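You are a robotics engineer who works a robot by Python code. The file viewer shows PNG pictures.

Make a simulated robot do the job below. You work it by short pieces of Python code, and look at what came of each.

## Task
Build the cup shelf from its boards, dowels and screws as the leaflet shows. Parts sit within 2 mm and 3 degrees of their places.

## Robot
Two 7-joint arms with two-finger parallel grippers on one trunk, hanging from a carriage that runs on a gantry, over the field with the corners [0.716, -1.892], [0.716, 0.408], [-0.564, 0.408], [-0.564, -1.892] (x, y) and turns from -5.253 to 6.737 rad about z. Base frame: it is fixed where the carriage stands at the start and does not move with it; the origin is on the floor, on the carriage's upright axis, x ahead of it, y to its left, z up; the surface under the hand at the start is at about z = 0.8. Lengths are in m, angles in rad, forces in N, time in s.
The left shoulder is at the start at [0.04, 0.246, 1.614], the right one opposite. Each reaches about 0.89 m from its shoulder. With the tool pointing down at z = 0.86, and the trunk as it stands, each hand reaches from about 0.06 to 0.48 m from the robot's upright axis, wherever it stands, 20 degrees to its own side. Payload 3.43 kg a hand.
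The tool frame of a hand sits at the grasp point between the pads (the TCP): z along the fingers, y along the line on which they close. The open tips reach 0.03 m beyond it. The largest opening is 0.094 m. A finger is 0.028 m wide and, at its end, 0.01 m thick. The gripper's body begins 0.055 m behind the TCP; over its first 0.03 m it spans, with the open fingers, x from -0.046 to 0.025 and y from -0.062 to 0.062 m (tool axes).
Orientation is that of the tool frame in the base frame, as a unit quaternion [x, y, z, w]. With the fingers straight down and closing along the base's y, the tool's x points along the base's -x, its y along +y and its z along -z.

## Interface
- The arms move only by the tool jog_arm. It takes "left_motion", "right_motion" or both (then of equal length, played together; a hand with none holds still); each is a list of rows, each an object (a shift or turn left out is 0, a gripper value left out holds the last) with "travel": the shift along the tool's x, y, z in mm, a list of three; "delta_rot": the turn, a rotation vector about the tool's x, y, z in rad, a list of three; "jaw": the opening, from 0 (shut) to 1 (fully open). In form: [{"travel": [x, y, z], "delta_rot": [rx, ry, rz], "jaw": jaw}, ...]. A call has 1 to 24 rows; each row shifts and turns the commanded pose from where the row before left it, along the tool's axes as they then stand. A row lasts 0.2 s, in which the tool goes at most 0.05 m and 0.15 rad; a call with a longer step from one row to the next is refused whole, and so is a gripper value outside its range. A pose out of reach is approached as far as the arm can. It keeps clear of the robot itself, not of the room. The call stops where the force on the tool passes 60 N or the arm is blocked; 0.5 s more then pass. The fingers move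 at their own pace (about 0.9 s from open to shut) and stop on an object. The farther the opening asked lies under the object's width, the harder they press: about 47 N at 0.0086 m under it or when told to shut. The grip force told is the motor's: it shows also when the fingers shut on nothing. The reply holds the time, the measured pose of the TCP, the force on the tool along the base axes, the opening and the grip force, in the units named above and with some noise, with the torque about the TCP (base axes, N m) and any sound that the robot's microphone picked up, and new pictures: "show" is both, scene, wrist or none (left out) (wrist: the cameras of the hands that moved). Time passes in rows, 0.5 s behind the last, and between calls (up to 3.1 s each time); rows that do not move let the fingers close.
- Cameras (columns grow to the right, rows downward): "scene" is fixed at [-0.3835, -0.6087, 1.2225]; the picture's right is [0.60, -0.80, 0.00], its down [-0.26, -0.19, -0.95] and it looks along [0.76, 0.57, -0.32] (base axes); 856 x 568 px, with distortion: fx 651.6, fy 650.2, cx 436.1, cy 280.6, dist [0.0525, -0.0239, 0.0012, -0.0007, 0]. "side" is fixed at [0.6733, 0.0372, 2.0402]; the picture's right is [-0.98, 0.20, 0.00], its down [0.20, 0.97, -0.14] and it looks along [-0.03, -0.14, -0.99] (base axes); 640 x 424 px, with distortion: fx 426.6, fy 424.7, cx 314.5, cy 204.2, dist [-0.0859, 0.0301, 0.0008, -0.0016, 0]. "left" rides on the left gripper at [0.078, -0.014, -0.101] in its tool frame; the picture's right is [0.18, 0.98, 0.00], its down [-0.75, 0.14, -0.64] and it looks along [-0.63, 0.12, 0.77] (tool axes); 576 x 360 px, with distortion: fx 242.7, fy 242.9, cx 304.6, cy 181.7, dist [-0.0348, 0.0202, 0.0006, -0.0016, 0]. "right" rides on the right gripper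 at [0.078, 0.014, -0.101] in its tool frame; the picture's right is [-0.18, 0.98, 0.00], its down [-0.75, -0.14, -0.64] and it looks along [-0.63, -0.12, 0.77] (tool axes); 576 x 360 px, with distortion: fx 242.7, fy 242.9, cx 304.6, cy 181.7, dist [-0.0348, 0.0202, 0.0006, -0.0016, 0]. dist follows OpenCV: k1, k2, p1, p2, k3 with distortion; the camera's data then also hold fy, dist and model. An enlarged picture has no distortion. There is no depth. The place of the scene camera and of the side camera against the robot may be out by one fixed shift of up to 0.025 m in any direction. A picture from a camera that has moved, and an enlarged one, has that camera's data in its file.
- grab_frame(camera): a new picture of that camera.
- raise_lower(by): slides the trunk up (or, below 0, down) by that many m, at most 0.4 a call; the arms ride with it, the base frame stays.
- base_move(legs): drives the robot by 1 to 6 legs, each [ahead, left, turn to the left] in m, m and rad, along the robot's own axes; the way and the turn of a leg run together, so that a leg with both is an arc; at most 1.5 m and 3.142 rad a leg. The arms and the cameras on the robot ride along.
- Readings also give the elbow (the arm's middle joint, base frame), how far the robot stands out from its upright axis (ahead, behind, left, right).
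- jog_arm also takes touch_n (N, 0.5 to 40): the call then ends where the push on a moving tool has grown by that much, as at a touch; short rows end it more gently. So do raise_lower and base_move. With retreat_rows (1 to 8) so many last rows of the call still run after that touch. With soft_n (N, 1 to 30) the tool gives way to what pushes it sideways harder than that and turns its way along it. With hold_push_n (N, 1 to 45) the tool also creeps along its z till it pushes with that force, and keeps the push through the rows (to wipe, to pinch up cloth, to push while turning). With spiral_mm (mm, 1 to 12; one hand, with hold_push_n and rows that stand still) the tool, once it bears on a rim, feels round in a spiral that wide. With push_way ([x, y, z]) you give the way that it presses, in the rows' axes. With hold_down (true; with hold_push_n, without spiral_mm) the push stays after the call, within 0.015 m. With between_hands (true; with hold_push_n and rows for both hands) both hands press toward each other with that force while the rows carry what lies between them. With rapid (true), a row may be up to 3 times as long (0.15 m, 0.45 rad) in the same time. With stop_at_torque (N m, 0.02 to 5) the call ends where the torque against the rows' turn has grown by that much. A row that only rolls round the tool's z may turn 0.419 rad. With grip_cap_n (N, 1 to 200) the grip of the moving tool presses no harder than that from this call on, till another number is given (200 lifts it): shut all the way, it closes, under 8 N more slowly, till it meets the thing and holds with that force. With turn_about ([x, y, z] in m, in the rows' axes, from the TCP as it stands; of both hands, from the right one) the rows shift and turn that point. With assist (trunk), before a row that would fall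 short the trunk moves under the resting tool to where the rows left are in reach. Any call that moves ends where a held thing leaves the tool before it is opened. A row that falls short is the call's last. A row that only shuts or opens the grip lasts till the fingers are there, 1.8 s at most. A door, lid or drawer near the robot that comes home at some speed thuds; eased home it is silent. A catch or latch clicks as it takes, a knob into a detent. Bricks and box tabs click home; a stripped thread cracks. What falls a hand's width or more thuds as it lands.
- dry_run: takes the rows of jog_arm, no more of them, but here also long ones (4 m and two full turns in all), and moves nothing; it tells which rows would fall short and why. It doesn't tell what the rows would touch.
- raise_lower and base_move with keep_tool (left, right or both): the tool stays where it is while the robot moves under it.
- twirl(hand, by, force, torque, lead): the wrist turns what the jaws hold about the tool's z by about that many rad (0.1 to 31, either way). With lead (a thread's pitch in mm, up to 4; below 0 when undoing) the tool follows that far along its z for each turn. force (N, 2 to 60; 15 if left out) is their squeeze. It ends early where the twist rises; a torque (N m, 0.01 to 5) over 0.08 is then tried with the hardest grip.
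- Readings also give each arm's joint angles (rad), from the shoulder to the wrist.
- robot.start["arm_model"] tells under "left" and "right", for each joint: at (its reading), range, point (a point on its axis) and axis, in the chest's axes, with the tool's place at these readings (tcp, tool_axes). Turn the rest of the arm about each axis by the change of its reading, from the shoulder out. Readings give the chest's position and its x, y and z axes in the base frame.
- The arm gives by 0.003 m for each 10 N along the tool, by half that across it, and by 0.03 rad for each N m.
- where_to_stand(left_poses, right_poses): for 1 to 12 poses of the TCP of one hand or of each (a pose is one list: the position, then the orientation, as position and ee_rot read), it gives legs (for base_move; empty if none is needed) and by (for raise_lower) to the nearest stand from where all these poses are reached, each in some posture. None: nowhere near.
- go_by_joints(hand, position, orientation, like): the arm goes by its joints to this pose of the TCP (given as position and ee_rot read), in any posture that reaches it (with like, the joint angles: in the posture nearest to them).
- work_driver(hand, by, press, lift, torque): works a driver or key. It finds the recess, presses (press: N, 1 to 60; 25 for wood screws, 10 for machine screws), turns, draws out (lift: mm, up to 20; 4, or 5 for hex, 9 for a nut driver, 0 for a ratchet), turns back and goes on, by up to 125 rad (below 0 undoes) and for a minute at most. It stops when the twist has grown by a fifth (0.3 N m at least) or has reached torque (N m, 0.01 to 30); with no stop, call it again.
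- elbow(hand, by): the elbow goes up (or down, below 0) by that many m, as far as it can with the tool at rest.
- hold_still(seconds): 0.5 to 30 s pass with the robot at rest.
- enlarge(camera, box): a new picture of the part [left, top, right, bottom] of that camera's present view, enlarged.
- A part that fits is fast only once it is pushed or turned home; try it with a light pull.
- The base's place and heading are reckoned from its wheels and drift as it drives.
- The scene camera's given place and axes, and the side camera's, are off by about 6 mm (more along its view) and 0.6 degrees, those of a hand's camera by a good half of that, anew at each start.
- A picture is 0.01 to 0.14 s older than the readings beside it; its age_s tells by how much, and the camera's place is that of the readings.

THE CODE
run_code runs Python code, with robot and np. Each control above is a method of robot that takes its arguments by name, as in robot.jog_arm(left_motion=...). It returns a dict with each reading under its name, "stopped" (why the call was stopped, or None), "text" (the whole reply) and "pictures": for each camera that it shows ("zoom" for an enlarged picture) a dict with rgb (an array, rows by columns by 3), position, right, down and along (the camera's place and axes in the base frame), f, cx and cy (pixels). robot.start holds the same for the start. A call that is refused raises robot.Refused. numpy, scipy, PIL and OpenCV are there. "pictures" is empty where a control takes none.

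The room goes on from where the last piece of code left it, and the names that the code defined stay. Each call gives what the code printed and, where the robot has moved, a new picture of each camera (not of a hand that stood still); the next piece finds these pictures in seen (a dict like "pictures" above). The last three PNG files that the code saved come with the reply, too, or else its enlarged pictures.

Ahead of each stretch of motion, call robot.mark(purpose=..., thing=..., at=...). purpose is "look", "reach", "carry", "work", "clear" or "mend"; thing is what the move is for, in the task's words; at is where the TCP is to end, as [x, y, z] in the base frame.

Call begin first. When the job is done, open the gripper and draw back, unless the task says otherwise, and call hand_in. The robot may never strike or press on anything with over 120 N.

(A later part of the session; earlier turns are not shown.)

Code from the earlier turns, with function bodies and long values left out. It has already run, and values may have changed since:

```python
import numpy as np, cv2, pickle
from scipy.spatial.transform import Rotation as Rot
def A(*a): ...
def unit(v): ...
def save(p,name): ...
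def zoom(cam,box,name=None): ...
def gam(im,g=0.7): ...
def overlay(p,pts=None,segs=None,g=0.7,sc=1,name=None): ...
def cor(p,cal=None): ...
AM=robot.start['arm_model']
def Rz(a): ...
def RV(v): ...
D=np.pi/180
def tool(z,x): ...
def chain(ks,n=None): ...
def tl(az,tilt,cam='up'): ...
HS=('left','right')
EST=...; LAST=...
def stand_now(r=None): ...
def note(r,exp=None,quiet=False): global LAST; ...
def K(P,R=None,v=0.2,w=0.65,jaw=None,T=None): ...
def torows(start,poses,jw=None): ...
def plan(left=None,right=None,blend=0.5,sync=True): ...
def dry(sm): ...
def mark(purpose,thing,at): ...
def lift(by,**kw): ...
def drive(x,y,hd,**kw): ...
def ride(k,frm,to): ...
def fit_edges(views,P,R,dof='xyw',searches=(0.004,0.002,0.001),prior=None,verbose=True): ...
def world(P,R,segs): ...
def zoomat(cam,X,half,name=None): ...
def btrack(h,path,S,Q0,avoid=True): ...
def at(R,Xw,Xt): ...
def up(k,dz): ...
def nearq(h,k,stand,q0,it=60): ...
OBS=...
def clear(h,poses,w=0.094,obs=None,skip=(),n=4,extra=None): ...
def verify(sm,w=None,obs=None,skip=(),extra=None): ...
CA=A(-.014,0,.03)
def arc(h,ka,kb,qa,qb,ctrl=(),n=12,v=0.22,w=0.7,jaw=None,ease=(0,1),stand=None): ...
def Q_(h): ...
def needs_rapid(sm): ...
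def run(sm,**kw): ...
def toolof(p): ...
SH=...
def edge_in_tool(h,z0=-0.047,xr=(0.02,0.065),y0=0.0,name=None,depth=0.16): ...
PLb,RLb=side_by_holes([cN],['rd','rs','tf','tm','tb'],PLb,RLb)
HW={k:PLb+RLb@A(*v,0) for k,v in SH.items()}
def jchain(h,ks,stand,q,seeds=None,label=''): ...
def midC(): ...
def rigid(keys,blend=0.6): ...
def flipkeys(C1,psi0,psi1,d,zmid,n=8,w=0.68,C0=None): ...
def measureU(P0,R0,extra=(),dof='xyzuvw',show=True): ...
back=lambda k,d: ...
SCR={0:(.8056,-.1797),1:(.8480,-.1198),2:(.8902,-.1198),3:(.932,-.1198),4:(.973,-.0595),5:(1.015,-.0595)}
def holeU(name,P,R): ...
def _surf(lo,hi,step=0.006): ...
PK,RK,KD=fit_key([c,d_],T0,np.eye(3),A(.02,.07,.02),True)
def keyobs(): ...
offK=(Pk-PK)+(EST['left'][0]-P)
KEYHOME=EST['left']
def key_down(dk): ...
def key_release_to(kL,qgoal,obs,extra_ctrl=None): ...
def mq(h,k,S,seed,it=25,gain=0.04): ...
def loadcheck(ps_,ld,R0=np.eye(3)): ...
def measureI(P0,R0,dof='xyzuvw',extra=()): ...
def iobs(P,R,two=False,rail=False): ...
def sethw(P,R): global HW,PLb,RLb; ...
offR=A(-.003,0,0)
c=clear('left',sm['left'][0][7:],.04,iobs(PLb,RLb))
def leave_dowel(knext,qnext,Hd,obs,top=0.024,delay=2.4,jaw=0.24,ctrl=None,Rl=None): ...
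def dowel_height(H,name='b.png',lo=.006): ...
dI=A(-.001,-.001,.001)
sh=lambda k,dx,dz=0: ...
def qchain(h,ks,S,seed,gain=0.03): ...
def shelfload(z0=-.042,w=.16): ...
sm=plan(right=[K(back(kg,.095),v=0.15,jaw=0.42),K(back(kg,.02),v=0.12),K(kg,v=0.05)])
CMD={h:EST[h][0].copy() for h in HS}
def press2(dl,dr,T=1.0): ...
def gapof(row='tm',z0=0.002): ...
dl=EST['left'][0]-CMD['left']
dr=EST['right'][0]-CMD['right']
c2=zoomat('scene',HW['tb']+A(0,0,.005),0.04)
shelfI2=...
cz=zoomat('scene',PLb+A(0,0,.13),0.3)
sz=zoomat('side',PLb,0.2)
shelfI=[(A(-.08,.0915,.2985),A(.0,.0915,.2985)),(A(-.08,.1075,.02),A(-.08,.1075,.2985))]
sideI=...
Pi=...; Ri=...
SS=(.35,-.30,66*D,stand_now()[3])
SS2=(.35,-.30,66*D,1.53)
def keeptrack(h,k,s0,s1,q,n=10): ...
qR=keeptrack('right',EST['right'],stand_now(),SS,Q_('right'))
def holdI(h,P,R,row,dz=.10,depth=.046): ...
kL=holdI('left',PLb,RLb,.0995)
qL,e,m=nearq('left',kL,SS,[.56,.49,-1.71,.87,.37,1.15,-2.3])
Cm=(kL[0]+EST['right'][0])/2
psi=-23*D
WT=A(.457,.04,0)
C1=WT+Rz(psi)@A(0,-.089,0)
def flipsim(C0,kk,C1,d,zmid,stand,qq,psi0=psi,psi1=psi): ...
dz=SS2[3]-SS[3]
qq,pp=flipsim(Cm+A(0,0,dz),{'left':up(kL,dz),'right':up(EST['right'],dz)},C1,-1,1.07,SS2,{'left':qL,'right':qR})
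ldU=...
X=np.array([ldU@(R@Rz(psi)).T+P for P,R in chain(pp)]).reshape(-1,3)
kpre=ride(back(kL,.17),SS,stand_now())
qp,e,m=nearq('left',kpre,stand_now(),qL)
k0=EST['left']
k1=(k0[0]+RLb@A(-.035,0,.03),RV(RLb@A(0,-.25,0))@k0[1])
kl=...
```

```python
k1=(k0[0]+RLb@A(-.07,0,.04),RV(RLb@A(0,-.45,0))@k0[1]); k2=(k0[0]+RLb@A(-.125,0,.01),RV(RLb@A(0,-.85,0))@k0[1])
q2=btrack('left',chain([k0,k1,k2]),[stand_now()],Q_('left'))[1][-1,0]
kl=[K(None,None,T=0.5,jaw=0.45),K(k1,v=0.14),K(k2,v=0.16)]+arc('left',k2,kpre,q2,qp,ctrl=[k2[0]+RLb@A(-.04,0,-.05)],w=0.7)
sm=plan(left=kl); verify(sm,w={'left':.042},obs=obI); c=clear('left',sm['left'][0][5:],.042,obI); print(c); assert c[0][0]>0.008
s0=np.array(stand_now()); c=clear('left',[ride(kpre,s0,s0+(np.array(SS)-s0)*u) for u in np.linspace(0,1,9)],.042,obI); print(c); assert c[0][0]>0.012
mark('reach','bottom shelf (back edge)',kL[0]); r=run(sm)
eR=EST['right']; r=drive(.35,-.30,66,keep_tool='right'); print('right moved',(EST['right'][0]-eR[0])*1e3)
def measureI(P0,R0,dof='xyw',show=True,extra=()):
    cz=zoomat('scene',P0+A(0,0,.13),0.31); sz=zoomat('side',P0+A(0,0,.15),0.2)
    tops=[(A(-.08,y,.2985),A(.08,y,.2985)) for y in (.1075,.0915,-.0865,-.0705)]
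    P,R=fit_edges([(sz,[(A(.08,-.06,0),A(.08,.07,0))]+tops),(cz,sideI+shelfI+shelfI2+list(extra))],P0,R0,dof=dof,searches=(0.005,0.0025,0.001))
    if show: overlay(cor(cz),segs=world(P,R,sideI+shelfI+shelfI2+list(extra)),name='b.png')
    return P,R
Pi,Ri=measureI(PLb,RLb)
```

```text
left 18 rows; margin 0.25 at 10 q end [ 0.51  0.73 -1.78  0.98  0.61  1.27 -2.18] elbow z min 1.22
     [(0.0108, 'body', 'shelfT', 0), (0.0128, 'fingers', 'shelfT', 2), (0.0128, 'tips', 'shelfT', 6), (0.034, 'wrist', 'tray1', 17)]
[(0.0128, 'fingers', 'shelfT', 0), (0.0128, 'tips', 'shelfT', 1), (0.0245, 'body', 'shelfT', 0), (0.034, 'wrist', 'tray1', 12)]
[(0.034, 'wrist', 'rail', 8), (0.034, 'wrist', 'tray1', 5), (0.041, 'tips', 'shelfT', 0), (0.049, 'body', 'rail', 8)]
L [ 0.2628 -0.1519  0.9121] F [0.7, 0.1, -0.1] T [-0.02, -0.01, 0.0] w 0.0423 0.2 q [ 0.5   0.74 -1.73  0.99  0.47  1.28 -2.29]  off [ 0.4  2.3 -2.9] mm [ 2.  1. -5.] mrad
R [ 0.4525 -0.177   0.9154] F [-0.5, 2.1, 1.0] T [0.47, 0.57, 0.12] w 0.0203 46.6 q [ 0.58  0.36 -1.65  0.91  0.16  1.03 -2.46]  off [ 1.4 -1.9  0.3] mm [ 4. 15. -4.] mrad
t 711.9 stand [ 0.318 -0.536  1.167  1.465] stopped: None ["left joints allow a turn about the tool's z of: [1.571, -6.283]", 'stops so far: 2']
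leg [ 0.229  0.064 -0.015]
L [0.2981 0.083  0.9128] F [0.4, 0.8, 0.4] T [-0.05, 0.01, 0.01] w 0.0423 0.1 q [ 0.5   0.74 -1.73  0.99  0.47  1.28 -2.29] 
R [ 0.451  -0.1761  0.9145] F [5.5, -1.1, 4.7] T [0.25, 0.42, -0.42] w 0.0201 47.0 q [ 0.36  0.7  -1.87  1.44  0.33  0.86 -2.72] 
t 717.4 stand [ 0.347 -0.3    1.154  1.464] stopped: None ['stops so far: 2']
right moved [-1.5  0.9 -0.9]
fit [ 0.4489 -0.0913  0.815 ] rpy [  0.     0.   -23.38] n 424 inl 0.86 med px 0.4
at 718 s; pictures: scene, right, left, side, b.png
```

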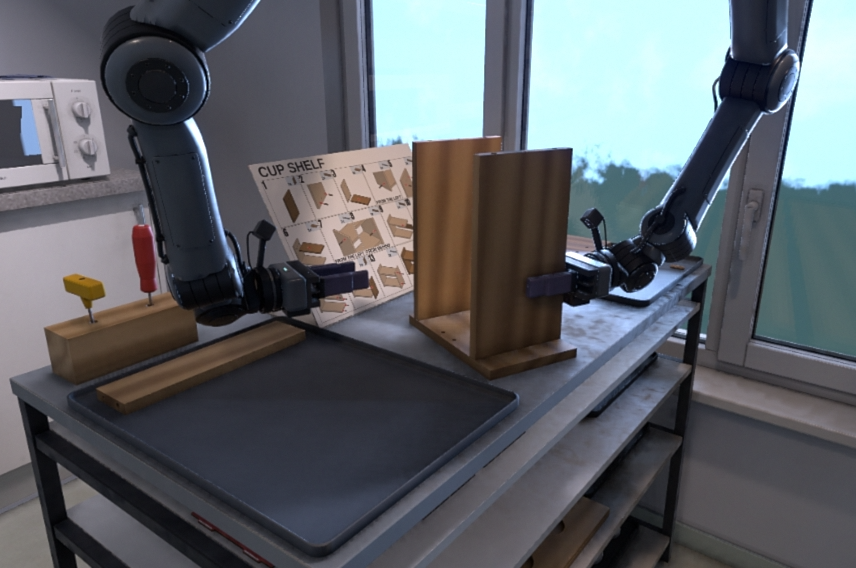

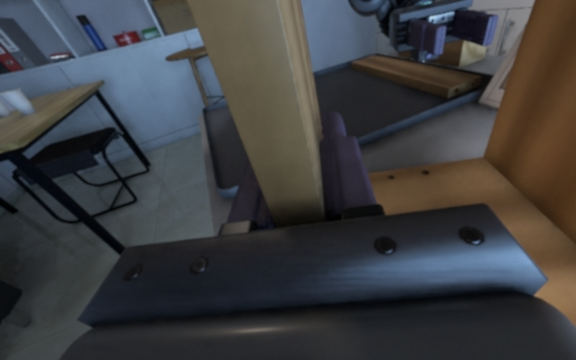

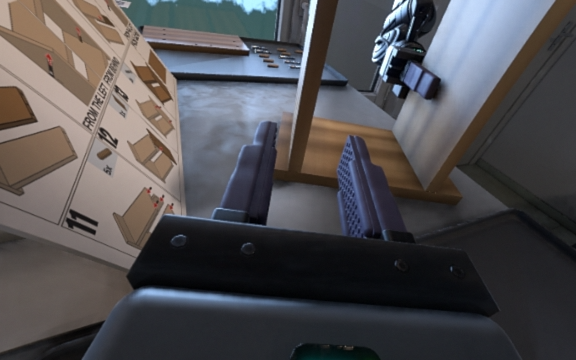

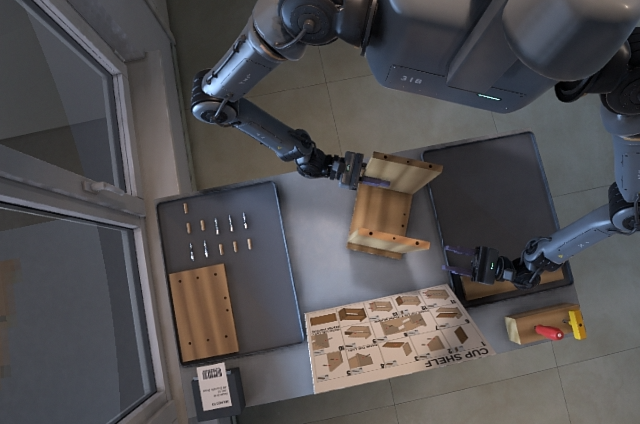

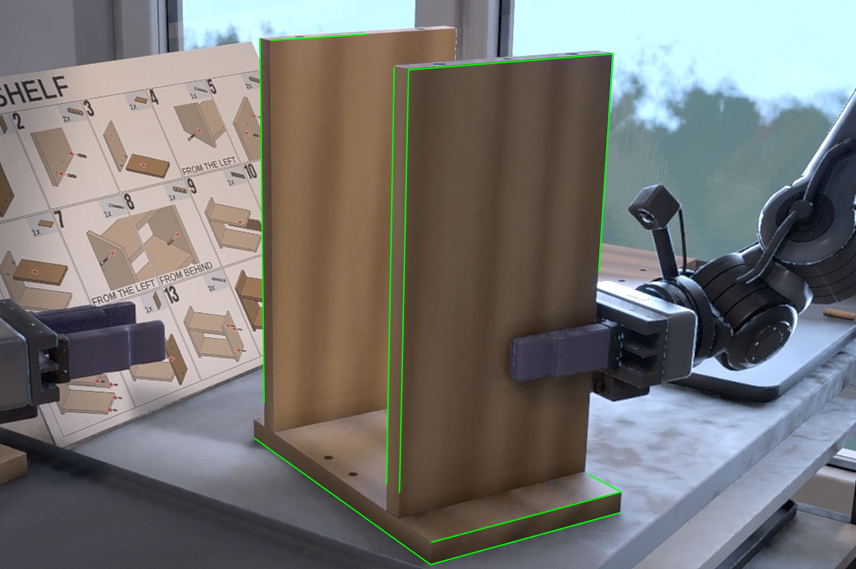

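```python
sethw(Pi,Ri)
pl=zoom('left',[220,0,480,200])
bk=[(A(-.08,.1075,.0),A(-.08,.1075,.25)),(A(-.08,.0915,.0),A(-.08,.0915,.25)),(A(-.08,-.125,-.016),A(-.08,.125,-.016)),(A(-.08,-.0865,0),A(-.08,-.0865,.25))]
Pl_,Rl_=fit_edges([(pl,bk)],PLb,RLb,dof='xyz',searches=(0.005,0.0025,0.001)); dl=Pl_-PLb+(EST['left'][0]-toolof(pl)[0]); print(dl*1e3)
overlay(cor(pl),segs=world(Pl_,Rl_,bk),name='b.png')
kL=holdI('left',PLb+np.clip(dl,-.004,.004),RLb,.0995)
sm=plan(left=[K(back(kL,.09),v=0.15,jaw=0.42),K(back(kL,.02),v=0.13),K(kL,v=0.05)]); verify(sm,w={'left':.04},obs=iobs(PLb,RLb,two=True))
r=run(sm); Pe,im=edge_in_tool('left',z0=-.046,name='a.png')
```

```text
fit [ 0.4501 -0.0918  0.8146] rpy [  0.     0.   -23.38] n 75 inl 0.97 med px 0.27
[ 0.8517 -1.1078  0.9124]
left 11 rows; margin 0.61 at 0 q end [ 0.58  0.52 -1.85  1.12  0.42  0.94 -2.35] elbow z min 1.2
     [(0.0078, 'body', 'shelfB', 10), (0.0113, 'fingers', 'shelfB', 8), (0.0113, 'tips', 'shelfB', 8), (0.0328, 'wrist', 'rail', 0)]
L [0.4579 0.0119 0.9162] F [0.1, -0.6, -0.2] T [0.0, 0.02, -0.02] w 0.0391 0.1 q [ 0.58  0.52 -1.85  1.12  0.43  0.93 -2.34]  off [-0.3 -1.   0.5] mm [-0.  0.  4.] mrad
R [ 0.451  -0.1758  0.9146] F [4.5, -0.9, 4.0] T [0.24, 0.52, -0.23] w 0.0202 47.3 q [ 0.36  0.7  -1.86  1.42  0.34  0.88 -2.72]  off [0.  0.3 0.1] mm [ 8. 11. -0.] mrad
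t 720.1 stand [ 0.346 -0.3    1.154  1.464] stopped: None ["left joints allow a turn about the tool's z of: [1.396, -6.283]", 'stops so far: 2']
left edge in tool mm [  0.      -0.8496 -46.4596]
at 720 s; pictures: scene, right, left, side, b.png, a.png
```

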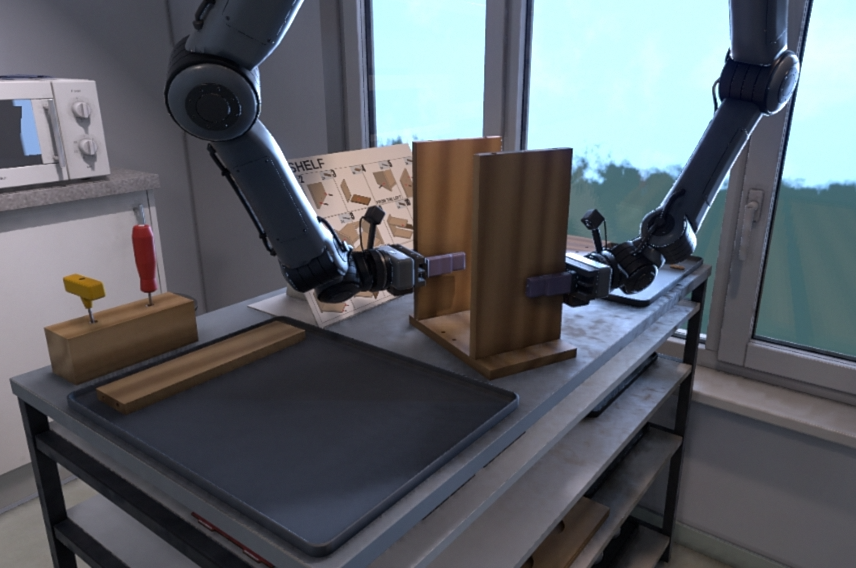

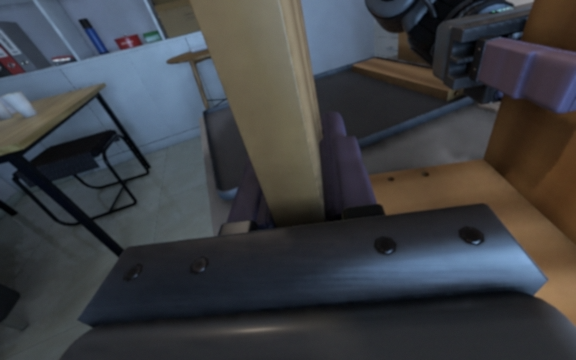

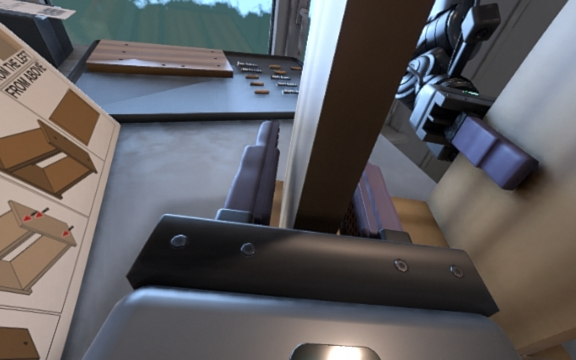

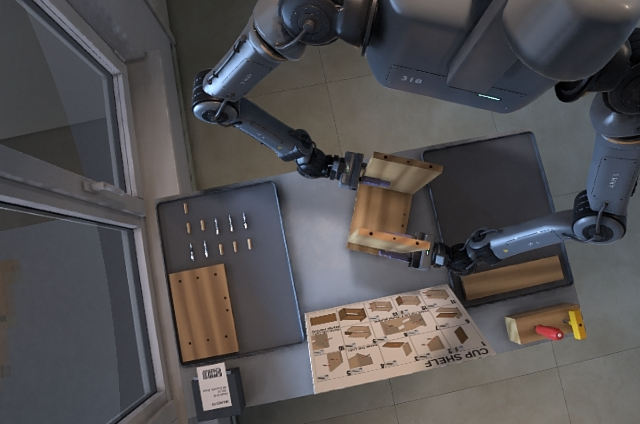

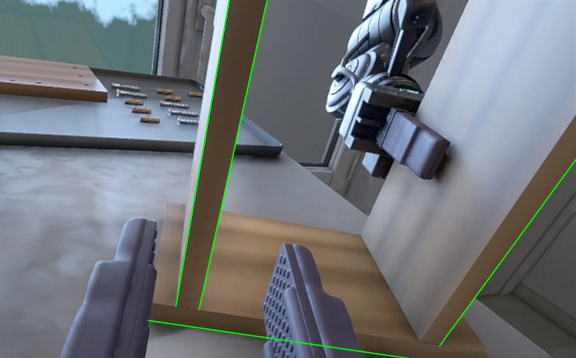

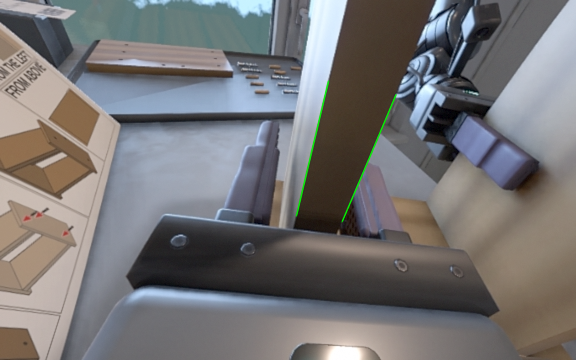

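```python
r=note(robot.jog_arm(left_motion=[{'travel':[0,-0.8,0],'jaw':0.0},{},{},{},{}]),quiet=True)
psi=-23.2*D; WT=A(.465,.04,0); C1=WT+Rz(psi)@A(0,-.089,0); C1[2]=.7995+.1985+.027
mark('carry','left side with both shelves',C1-A(0,0,.027))
r=lift(0.066)
sm,ps_=rigid(flipkeys(C1,psi,psi,-1,1.075,w=0.68),blend=0.5)
verify(sm); loadcheck(ps_,ldU,Rz(psi)); print(len(ps_),needs_rapid(sm),dry(sm))
def part(sm,a,b): return {h:(s[0][a:b],s[1][a:b]) for h,s in sm.items()}
def playrows(sm,a,b,start,**kw):
    rows={h:torows(start[h],s[0])[a:b] for h,s in sm.items()}
    return note(robot.jog_arm(**{h+'_motion':rows[h] for h in sm},**kw),{h:sm[h][0][b-1] for h in sm})
start=dict(EST); n=len(ps_)
r=playrows(sm,0,n//2,start)
```

```text
L [0.4566 0.0114 0.9811] F [0.8, -1.4, -7.2] T [-0.15, -0.21, 0.09] w 0.0204 47.3 q [ 0.58  0.52 -1.84  1.12  0.42  0.94 -2.35]  off [-1.8 -1.1 -0.8] mm [-5. -5. -1.] mrad
R [ 0.4502 -0.1767  0.9808] F [-0.4, 0.7, -8.2] T [0.02, 0.17, -0.03] w 0.02 47.0 q [ 0.36  0.71 -1.86  1.44  0.33  0.86 -2.72]  off [-1.2 -1.2  0.8] mm [-3.  1. -3.] mrad
t 723.7 stand [ 0.347 -0.301  1.154  1.53 ] stopped: None ['stops so far: 2']
left 26 rows; margin 0.68 at 0 q end [-0.    0.81 -1.12  1.63 -0.41  0.76  0.04] elbow z min 1.25
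     [(0.0752, 'cam', 'tray1', 19), (0.0832, 'wrist', 'leaflet', 1), (0.086, 'wrist', 'tray1', 9), (0.0897, 'body', 'tray1', 10)]
right 26 rows; margin 0.31 at 0 q end [ 0.45  0.56 -1.28  1.27 -0.4   0.82  0.3 ] elbow z min 1.26
     [(0.1174, 'cam', 'table', 25), (0.1203, 'wrist', 'table', 0), (0.1368, 'body', 'table', 0), (0.1395, 'wrist', 'rimS', 0)]
{'table': 0.02, 'tray1': 0.023, 'leaflet': 0.058}
26 False every row is in reach
L [ 0.4123 -0.0489  0.9679] F [-1.0, 0.1, -9.1] T [-0.05, -0.23, -0.11] w 0.0204 47.0 q [ 0.34  0.63 -1.51  1.27 -0.06  0.93 -1.25]  off [ 1.9 -0.2 -0.6] mm [10.  0. -5.] mrad
R [ 0.4728 -0.0763  1.144 ] F [0.8, 1.3, -6.0] T [0.14, 0.15, 0.03] w 0.02 47.4 q [ 0.45  0.95 -1.49  1.96 -0.04  0.56 -1.08]  off [-0.4 -0.9  0.3] mm [5. 1. 3.] mrad
t 726.8 stand [ 0.347 -0.301  1.154  1.53 ] stopped: None ["left joints allow a turn about the tool's z of: [2.618, -5.236]", "right joints allow a turn about the tool's z of: [4.363, -2.094]", 'stops so far: 2']
at 727 s; pictures: scene, right, left, side
```

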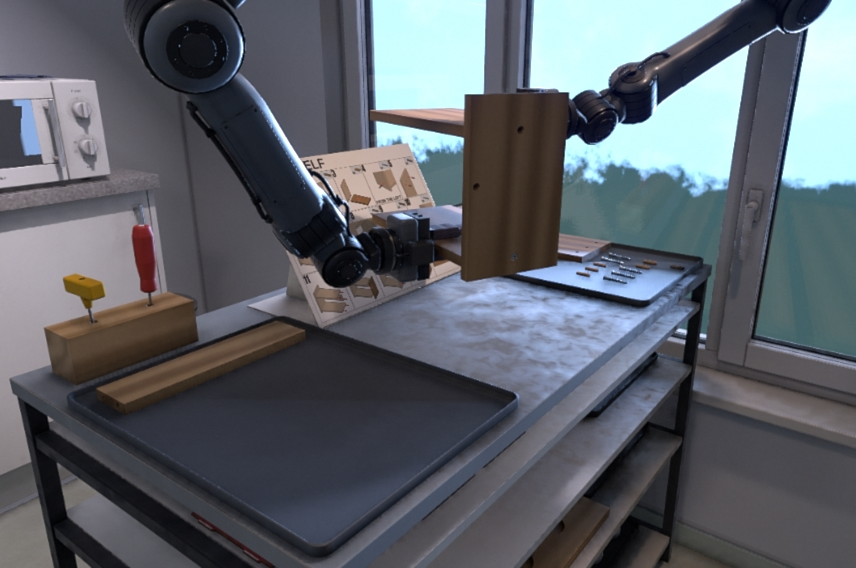

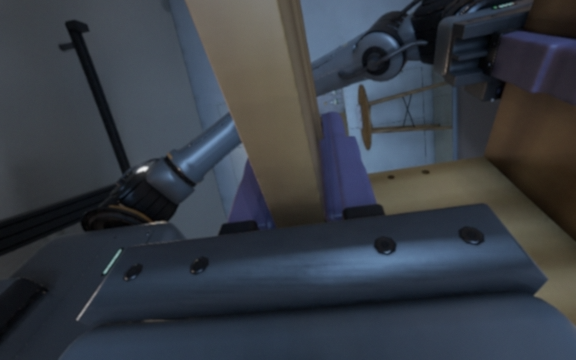

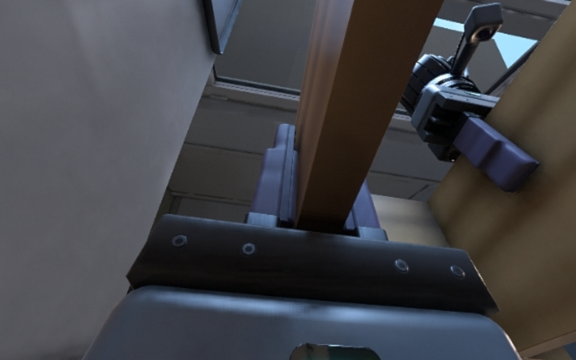

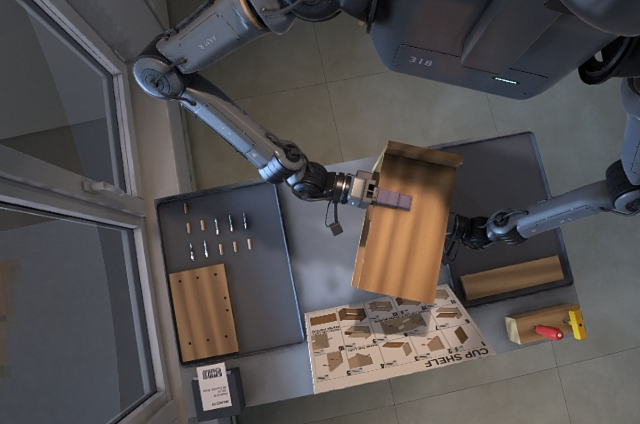

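```python
import inspect
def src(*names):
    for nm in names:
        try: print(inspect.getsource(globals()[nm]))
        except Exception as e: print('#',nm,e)
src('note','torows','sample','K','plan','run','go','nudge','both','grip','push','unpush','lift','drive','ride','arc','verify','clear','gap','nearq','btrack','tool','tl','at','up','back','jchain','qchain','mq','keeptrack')
```

```text
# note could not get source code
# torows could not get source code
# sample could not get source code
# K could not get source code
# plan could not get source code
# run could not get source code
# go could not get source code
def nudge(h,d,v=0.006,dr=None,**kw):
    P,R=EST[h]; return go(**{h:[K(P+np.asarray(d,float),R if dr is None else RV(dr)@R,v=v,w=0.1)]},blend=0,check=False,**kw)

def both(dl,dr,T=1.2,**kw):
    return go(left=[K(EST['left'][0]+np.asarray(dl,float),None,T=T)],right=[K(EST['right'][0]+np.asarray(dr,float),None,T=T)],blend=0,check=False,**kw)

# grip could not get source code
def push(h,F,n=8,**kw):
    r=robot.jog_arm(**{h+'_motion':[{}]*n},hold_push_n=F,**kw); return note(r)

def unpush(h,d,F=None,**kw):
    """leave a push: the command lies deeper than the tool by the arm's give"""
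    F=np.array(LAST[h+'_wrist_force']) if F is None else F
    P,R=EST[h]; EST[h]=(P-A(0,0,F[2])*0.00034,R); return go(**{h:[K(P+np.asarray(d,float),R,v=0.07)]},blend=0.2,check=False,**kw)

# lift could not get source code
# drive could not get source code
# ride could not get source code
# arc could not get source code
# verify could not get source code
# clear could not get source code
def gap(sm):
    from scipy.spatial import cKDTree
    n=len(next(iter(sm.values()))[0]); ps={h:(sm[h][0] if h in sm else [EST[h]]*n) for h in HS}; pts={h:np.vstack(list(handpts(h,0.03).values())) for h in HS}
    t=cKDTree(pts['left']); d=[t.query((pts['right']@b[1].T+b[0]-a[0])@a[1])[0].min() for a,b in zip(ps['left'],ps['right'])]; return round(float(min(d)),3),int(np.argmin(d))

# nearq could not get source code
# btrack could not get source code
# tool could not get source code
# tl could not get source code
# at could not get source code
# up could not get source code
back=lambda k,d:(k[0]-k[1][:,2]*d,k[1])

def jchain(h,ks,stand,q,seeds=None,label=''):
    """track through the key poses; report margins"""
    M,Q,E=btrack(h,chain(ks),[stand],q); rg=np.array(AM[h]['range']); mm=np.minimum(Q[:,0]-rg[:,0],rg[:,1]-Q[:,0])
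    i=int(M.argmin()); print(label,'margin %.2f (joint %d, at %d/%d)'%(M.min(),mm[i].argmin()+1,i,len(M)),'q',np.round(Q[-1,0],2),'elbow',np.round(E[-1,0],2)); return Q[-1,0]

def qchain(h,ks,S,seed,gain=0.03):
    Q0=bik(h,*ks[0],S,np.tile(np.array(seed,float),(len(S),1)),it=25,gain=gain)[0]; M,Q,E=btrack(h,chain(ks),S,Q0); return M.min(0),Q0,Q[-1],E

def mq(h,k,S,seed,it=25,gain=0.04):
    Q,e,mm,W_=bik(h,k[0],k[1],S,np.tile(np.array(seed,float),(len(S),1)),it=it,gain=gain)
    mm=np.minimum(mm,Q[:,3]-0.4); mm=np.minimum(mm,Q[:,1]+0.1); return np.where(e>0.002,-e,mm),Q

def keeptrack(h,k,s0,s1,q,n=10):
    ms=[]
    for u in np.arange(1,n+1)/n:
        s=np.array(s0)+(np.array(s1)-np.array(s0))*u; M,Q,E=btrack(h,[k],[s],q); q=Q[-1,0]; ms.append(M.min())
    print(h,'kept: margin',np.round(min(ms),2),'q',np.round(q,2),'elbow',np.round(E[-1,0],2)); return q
at 727 s; pictures: none, as the robot has not moved
```

```python
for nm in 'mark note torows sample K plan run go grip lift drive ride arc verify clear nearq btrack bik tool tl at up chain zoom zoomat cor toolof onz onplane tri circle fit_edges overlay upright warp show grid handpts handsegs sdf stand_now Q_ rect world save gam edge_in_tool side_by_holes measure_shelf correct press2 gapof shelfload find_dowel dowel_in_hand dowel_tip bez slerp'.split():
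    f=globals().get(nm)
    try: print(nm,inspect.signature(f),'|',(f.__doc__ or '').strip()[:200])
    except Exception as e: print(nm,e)
print({k:(np.round(v[0],3),np.round(v[2],3)) for k,v in OBS.items()})
print(SH, stand_now(), EST)
print({k:LAST[k] for k in LAST if k not in('text','pictures')})
```

```text
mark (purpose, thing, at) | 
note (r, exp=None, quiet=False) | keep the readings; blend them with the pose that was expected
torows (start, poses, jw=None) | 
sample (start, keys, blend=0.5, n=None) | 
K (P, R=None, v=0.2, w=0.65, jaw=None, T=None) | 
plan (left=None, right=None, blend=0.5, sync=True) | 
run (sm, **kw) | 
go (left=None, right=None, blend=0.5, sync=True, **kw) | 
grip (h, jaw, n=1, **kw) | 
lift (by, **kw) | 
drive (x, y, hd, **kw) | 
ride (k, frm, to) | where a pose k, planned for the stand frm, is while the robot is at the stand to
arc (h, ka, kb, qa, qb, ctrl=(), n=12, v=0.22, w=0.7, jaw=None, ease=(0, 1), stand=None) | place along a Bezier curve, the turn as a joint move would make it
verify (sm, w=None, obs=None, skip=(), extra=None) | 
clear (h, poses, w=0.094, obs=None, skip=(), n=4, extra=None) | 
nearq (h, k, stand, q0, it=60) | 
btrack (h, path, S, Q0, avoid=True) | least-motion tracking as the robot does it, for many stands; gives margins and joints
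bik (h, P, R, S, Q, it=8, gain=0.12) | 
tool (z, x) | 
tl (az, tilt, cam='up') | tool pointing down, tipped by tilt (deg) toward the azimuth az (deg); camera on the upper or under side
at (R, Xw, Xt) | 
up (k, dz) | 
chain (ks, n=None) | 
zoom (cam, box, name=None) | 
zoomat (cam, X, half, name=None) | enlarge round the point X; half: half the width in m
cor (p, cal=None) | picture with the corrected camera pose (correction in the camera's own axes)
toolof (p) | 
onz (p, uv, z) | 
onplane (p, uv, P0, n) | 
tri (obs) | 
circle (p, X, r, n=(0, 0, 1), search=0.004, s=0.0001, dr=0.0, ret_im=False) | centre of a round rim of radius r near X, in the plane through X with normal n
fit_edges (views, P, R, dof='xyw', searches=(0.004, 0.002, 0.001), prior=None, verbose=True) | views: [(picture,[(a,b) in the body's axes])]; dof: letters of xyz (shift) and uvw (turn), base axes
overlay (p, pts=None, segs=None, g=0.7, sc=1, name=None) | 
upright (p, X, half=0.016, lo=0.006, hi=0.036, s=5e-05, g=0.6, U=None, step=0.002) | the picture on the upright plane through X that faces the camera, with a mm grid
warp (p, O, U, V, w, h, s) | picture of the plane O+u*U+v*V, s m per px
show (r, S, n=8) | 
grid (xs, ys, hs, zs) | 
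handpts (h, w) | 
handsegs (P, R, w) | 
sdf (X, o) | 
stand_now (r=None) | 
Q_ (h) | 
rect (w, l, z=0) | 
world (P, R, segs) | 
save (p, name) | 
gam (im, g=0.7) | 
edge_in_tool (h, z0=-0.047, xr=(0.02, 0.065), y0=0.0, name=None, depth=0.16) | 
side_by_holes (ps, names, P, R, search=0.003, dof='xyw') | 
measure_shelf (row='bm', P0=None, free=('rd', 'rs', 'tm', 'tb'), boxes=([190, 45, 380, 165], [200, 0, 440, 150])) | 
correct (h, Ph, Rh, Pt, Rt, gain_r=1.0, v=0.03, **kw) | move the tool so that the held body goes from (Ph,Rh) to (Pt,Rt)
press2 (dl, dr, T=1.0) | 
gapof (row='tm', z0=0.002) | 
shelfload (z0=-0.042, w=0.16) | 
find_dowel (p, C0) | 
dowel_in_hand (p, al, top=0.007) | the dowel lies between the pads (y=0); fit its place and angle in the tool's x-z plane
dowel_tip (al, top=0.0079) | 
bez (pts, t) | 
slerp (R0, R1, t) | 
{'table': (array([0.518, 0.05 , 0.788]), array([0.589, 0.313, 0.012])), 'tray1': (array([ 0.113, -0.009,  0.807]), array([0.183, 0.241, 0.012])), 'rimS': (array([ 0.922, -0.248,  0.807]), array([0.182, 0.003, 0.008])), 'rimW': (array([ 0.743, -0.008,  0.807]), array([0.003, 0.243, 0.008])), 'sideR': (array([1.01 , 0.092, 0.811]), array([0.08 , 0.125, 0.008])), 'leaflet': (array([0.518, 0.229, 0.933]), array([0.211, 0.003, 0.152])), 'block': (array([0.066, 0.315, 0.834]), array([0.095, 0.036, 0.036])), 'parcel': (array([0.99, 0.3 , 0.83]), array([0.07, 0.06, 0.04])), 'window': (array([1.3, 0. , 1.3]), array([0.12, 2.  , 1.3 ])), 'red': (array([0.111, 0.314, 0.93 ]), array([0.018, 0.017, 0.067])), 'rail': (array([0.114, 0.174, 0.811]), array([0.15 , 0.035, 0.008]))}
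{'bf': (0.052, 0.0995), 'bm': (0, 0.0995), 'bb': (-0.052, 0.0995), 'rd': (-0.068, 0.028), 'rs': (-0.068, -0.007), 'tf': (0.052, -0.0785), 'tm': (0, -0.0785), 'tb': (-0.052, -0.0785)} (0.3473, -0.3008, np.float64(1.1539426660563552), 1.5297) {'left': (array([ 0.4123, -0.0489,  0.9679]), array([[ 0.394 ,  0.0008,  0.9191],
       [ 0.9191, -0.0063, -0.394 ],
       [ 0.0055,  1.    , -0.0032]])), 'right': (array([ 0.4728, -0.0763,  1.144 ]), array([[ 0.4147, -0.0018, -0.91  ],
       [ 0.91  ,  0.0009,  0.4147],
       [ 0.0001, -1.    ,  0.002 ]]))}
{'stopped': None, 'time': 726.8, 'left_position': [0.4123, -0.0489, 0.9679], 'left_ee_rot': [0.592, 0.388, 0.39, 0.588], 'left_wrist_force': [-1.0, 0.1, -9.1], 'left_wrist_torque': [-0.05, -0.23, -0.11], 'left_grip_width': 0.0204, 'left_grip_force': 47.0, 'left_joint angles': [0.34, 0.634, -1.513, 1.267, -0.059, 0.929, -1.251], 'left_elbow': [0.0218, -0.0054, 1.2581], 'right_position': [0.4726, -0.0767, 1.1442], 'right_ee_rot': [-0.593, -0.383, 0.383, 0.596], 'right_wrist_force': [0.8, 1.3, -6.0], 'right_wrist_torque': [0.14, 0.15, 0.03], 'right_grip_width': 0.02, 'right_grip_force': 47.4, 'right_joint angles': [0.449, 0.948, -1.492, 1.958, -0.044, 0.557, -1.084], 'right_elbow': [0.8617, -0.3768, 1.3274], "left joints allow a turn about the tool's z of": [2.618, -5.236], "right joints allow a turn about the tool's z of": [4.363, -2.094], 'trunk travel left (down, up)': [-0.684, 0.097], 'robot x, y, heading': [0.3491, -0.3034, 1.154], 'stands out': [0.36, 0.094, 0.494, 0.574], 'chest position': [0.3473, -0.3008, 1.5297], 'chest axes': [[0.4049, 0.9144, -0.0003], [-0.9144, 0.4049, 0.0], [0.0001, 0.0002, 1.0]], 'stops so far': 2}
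at 727 s; pictures: none, as the robot has not moved
```

```python
mark('carry','cup shelf (side L with both shelves)',sm['left'][0][-1][0])
r=playrows(sm,n//2,n,start)
print(r['stopped'],r['left_wrist_force'],r['right_wrist_force'],r['left_wrist_torque'],r['right_wrist_torque'],r['left_grip_width'],r['right_grip_width'])
R0=Rz(np.radians(-23.2)); P0=A(.465,.04,1.114+.027)-R0[:,1]*.0785
PU,RU=measureU(P0,R0)
print(PU,Rot.from_matrix(RU).as_euler('xyz',degrees=True))
```

```text
L [ 0.3643 -0.1095  1.0256] F [-3.1, -4.4, -7.4] T [-0.24, -0.28, -0.01] w 0.0204 47.0 q [ 0.01  0.81 -1.13  1.62 -0.41  0.76  0.05]  off [ 0.6 -1.   1.6] mm [ 3.  4. -6.] mrad
R [0.4969 0.0249 1.0258] F [3.3, 4.2, -7.7] T [0.05, 0.39, -0.19] w 0.02 47.1 q [ 0.44  0.55 -1.26  1.26 -0.41  0.83  0.29]  off [ 1.1 -0.5  0.7] mm [ 3. 10. -5.] mrad
t 730.0 stand [ 0.347 -0.301  1.154  1.531] stopped: None ["left joints allow a turn about the tool's z of: [3.84, -3.491]", "right joints allow a turn about the tool's z of: [3.316, -4.363]", 'stops so far: 2']
None [-3.1, -4.4, -7.4] [3.3, 4.2, -7.7] [-0.24, -0.28, -0.01] [0.05, 0.39, -0.19] 0.0204 0.02
fit [ 0.4349 -0.0317  1.1412] rpy [  0.07   0.37 -23.84] n 389 inl 0.86 med px 0.27
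foot [ 0.393  -0.1215  0.8266]
[ 0.4349 -0.0317  1.1412] [  0.0733   0.3686 -23.8399]
at 730 s; pictures: scene, right, left, side, b.png
```

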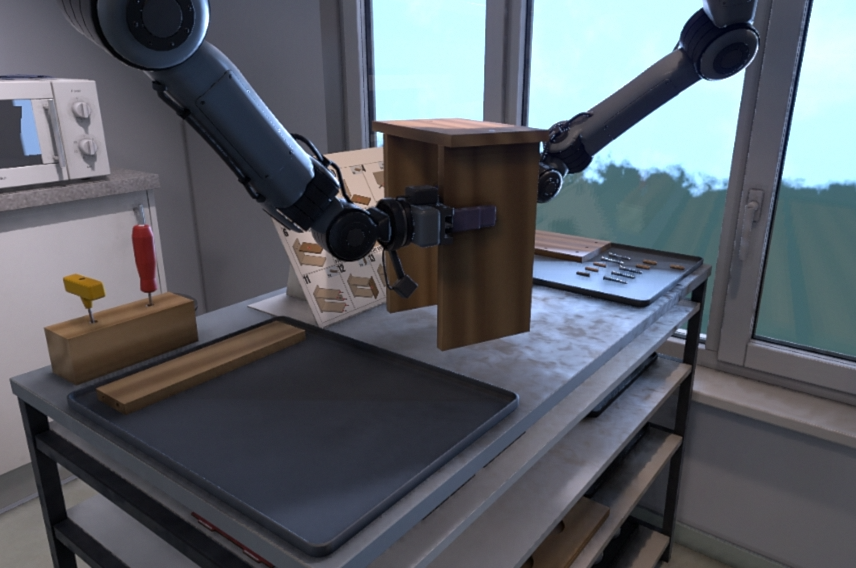

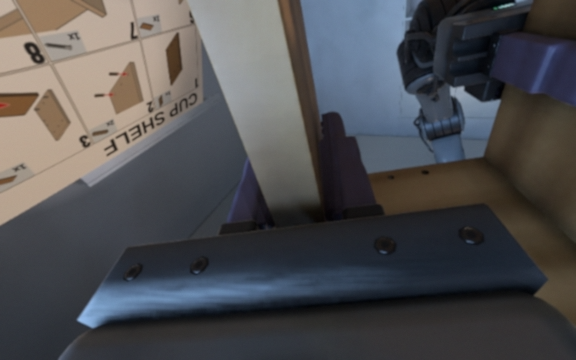

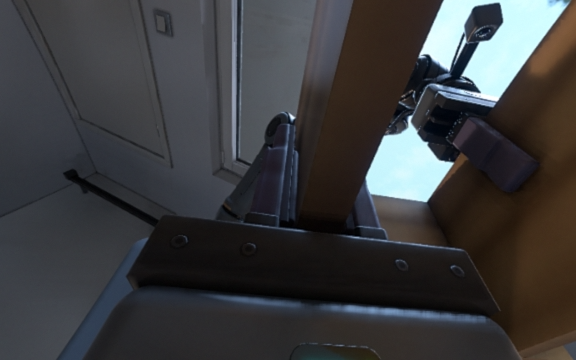

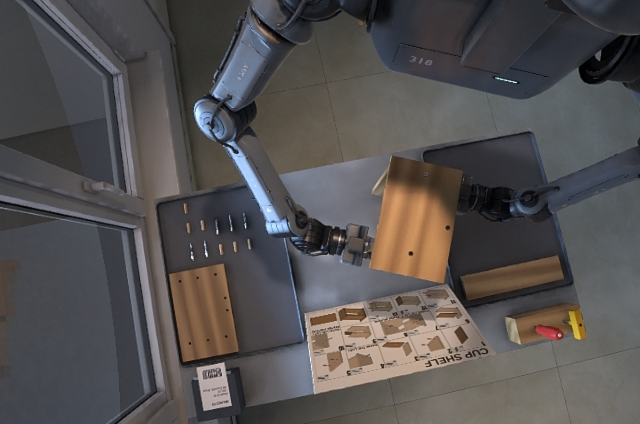

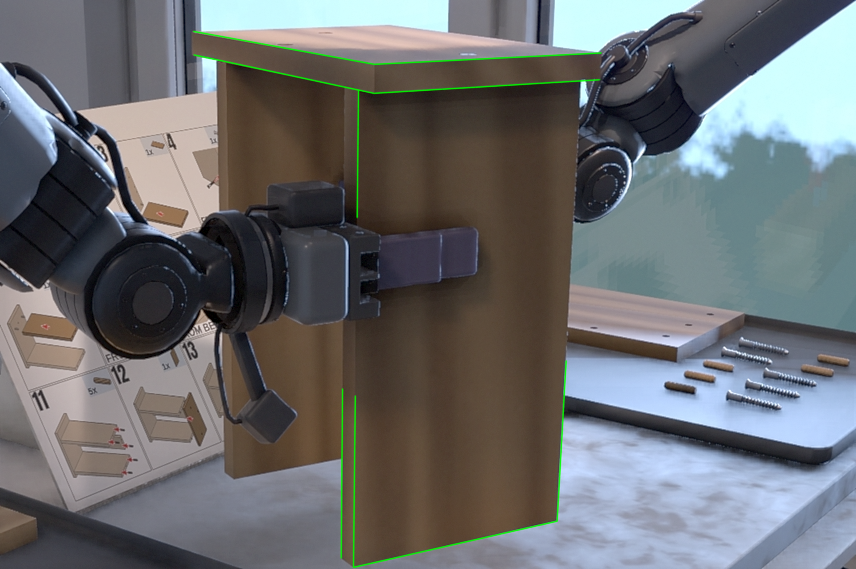

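```python
Rfix=RV(np.cross(RU[:,2],[0,0,1]))
C=midC()
sm,ps=rigid([K(C-A(0,0,.021),Rfix,v=0.05,w=0.1),K(C-A(0,0,.036),Rfix,v=0.008)],blend=0.2)
mark('carry','cup shelf (side L with both shelves)',EST['left'][0]-A(0,0,.027))
r=run(sm,touch_n=9,check=False)
print(midC()-C)
PU,RU=measureU(PU-A(0,0,.027),Rfix@RU,show=False)
```

```text
L [ 0.3651 -0.11    0.9983] F [-2.6, -3.7, -7.4] T [-0.23, -0.21, -0.11] w 0.0204 47.0 q [ 0.04  0.75 -1.16  1.5  -0.43  0.82  0.  ]  off [ 0.8 -0.5  8.8] mm [-2.  1. -6.] mrad
R [0.498  0.0264 0.9997] F [2.0, 3.1, -8.2] T [0.19, 0.2, -0.03] w 0.02 46.6 q [ 0.45  0.49 -1.3   1.13 -0.41  0.89  0.26]  off [1.1 1.5 9.8] mm [-4. -3. -3.] mrad
t 732.9 stand [ 0.347 -0.301  1.154  1.53 ] stopped: stopped in row 10 (left hand): the force on the tool changed by as much as was asked; the commanded pose now lies on the row's line, as far along as the tool got ["left joints allow a turn about the tool's z of: [3.84, -3.491]", "right joints allow a turn about the tool's z of: [3.491, -4.363]", 'stops so far: 2', "stopped in row 10 (left hand): the force on the tool changed by as much as was asked; the commanded pose now lies on the row's line, as far along as the tool got"]
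[ 0.0009  0.0005 -0.0267]
fit [ 0.4348 -0.031   1.1141] rpy [ -0.07   0.04 -23.81] n 391 inl 0.86 med px 0.28
foot [ 0.3943 -0.1223  0.7997]
at 733 s; pictures: scene, right, left, side, 867_zoom.png, 869_zoom.png
```

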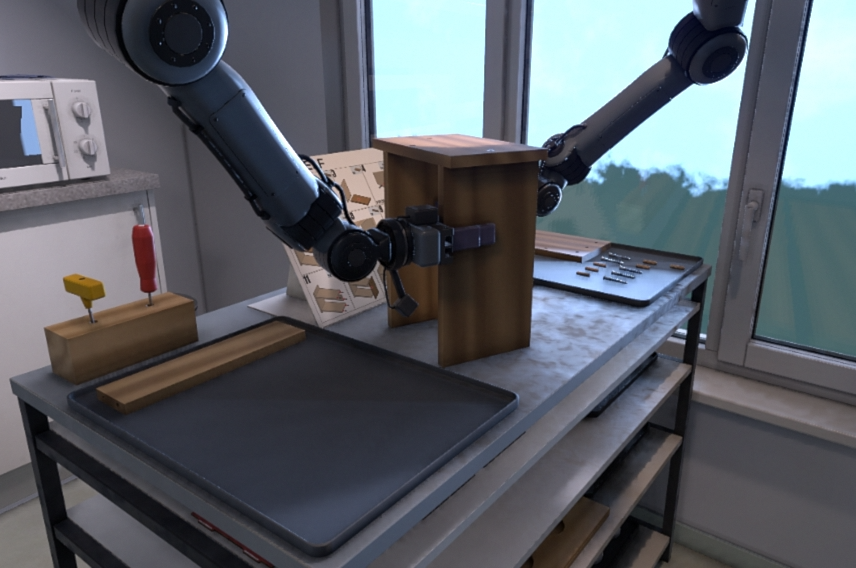

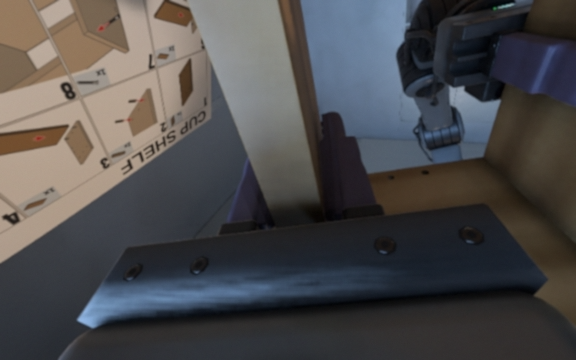

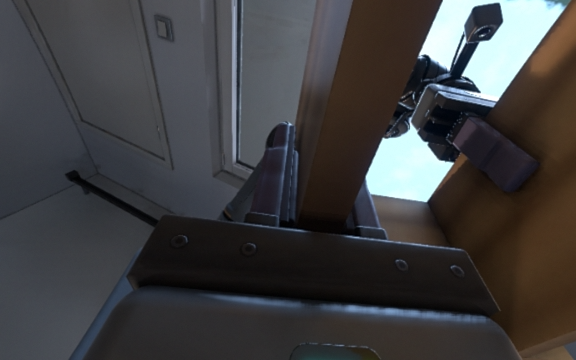

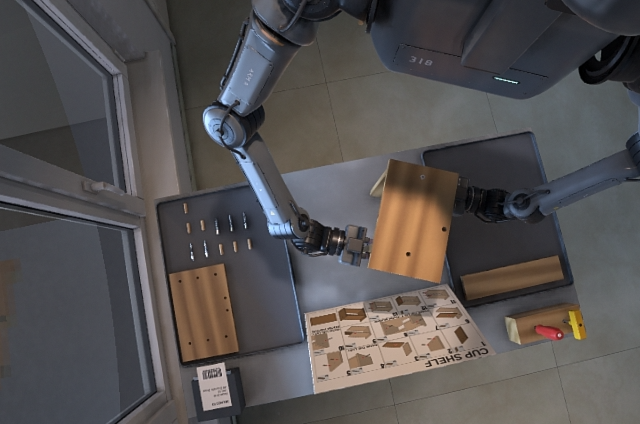

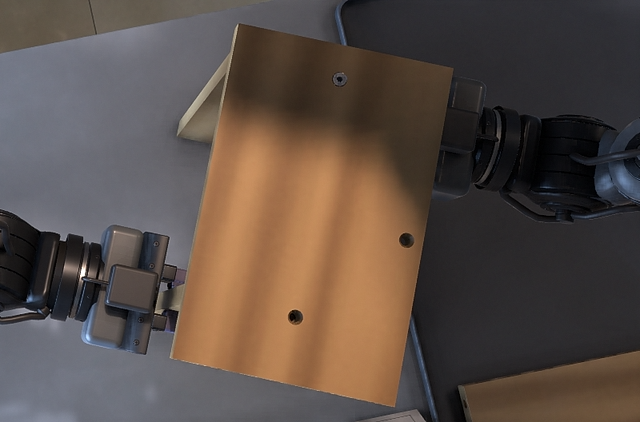

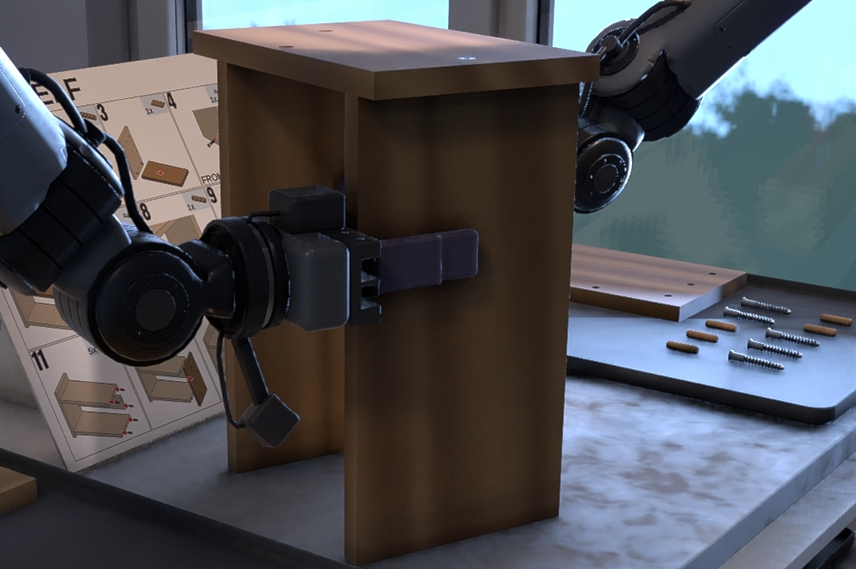

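```python
print(CA,offR,dI,PK,KD,KEYHOME,offK,SS)
HU,rr,im=holeU('tm',PU,RU); print(HU,rr,PU+RU@A(0,.0785,0))
CB=A(.014,0,.03); LEAN=21
def screwpose2(xy,az=90,dz=0,lean=LEAN,back_=.0075,floor=.8037):
    d=A(np.cos(np.radians(az)),np.sin(np.radians(az)),0)
    return at(tl(az+180,lean,'under'),A(xy[0],xy[1],floor+dz)-d*back_,CB)
def screw_in_tool0(lean=LEAN,back_=.0075):
    k=screwpose2((0,0),lean=lean,back_=back_); Hd=A(0,0,.8087); Tp=A(0,-.0503,.8068)
    return k[1].T@(Tp-k[0]),unit(k[1].T@(Hd-Tp))
ST,SD=screw_in_tool0(); print(ST,SD,np.degrees(np.arctan2(-SD[2],SD[0])))
kp=screwpose2(SCR[1]); print(kp)
S0=np.array([stand_now()])
for z in (1.53,1.48,1.44,1.40):
    S=S0.copy(); S[0,3]=z
    for seed in ([.44,1.08,-1.69,1.24,.59,.2,-1.86],[.8,.9,-1.5,1.0,0.3,-.3,-1.8]):
        m,Q=mq('right',kp,S,seed); print(z,m,np.round(Q,2))
    m,Q=mq('left',KEYHOME,S,[1.11,1.03,-1.85,1.07,-0.87,0.12,-1.05]); print('  key',m,np.round(Q,2))
print(AM['right']['range'])
```

```text
[-0.014  0.     0.03 ] [-0.003  0.     0.   ] [-0.001 -0.001  0.001] [0.0213 0.3178 0.935 ] [0.021  0.0755 0.0227] (array([0.0225, 0.3161, 0.9049]), array([[ 0.0005,  0.9999,  0.0132],
       [ 0.9998, -0.0002, -0.0219],
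       [-0.0219,  0.0132, -0.9997]])) [ 0.0009 -0.0016  0.0002] (0.35, -0.3, 1.1519173063162575, 1.4646)
[0.4663 0.04   1.114 ] 0.005400000000000001 [0.4665 0.0408 1.114 ]
[-0.0271  0.      0.0424] [ 0.9194 -0.     -0.3934] 23.163225638710944
(array([ 0.848 , -0.1296,  0.8367]), array([[ 0.    ,  1.    , -0.    ],
       [ 0.9336, -0.    , -0.3584],
       [-0.3584,  0.    , -0.9336]]))
1.53 [0.1883] [[ 0.78  0.45 -1.68  0.59 -1.08 -0.12 -1.79]]
1.53 [0.1612] [[ 0.74  0.45 -1.53  0.56 -1.11 -0.23 -1.88]]
  key [0.2494] [[ 0.87  0.79 -1.68  0.65 -0.82  0.18 -1.21]]
1.48 [0.2887] [[ 0.84  0.63 -1.65  0.94 -1.18 -0.21 -1.65]]
1.48 [0.2493] [[ 0.79  0.64 -1.52  0.92 -1.22 -0.29 -1.71]]
  key [0.5254] [[ 0.94  0.96 -1.63  0.93 -0.91  0.07 -1.16]]
1.44 [0.2185] [[ 0.91  0.73 -1.66  1.14 -1.25 -0.22 -1.55]]
1.44 [0.1766] [[ 0.85  0.73 -1.54  1.12 -1.29 -0.29 -1.59]]
  key [0.4894] [[ 1.01  1.05 -1.62  1.08 -0.98  0.03 -1.12]]
1.4 [0.1545] [[ 0.99  0.81 -1.69  1.3  -1.31 -0.21 -1.47]]
1.4 [0.114] [[ 0.93  0.81 -1.58  1.28 -1.35 -0.26 -1.49]]
  key [0.4149] [[ 1.08  1.13 -1.62  1.2  -1.05  0.   -1.09]]
[[-1.15192, 2.96706], [-0.2, 2.56563], [-2.56563, 2.56563], [0.03491, 2.51327], [-1.46608, 1.46608], [-2.00713, 2.00713], [-3.00197, 3.00197]]
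at 733 s; pictures: 872_zoom.png
```

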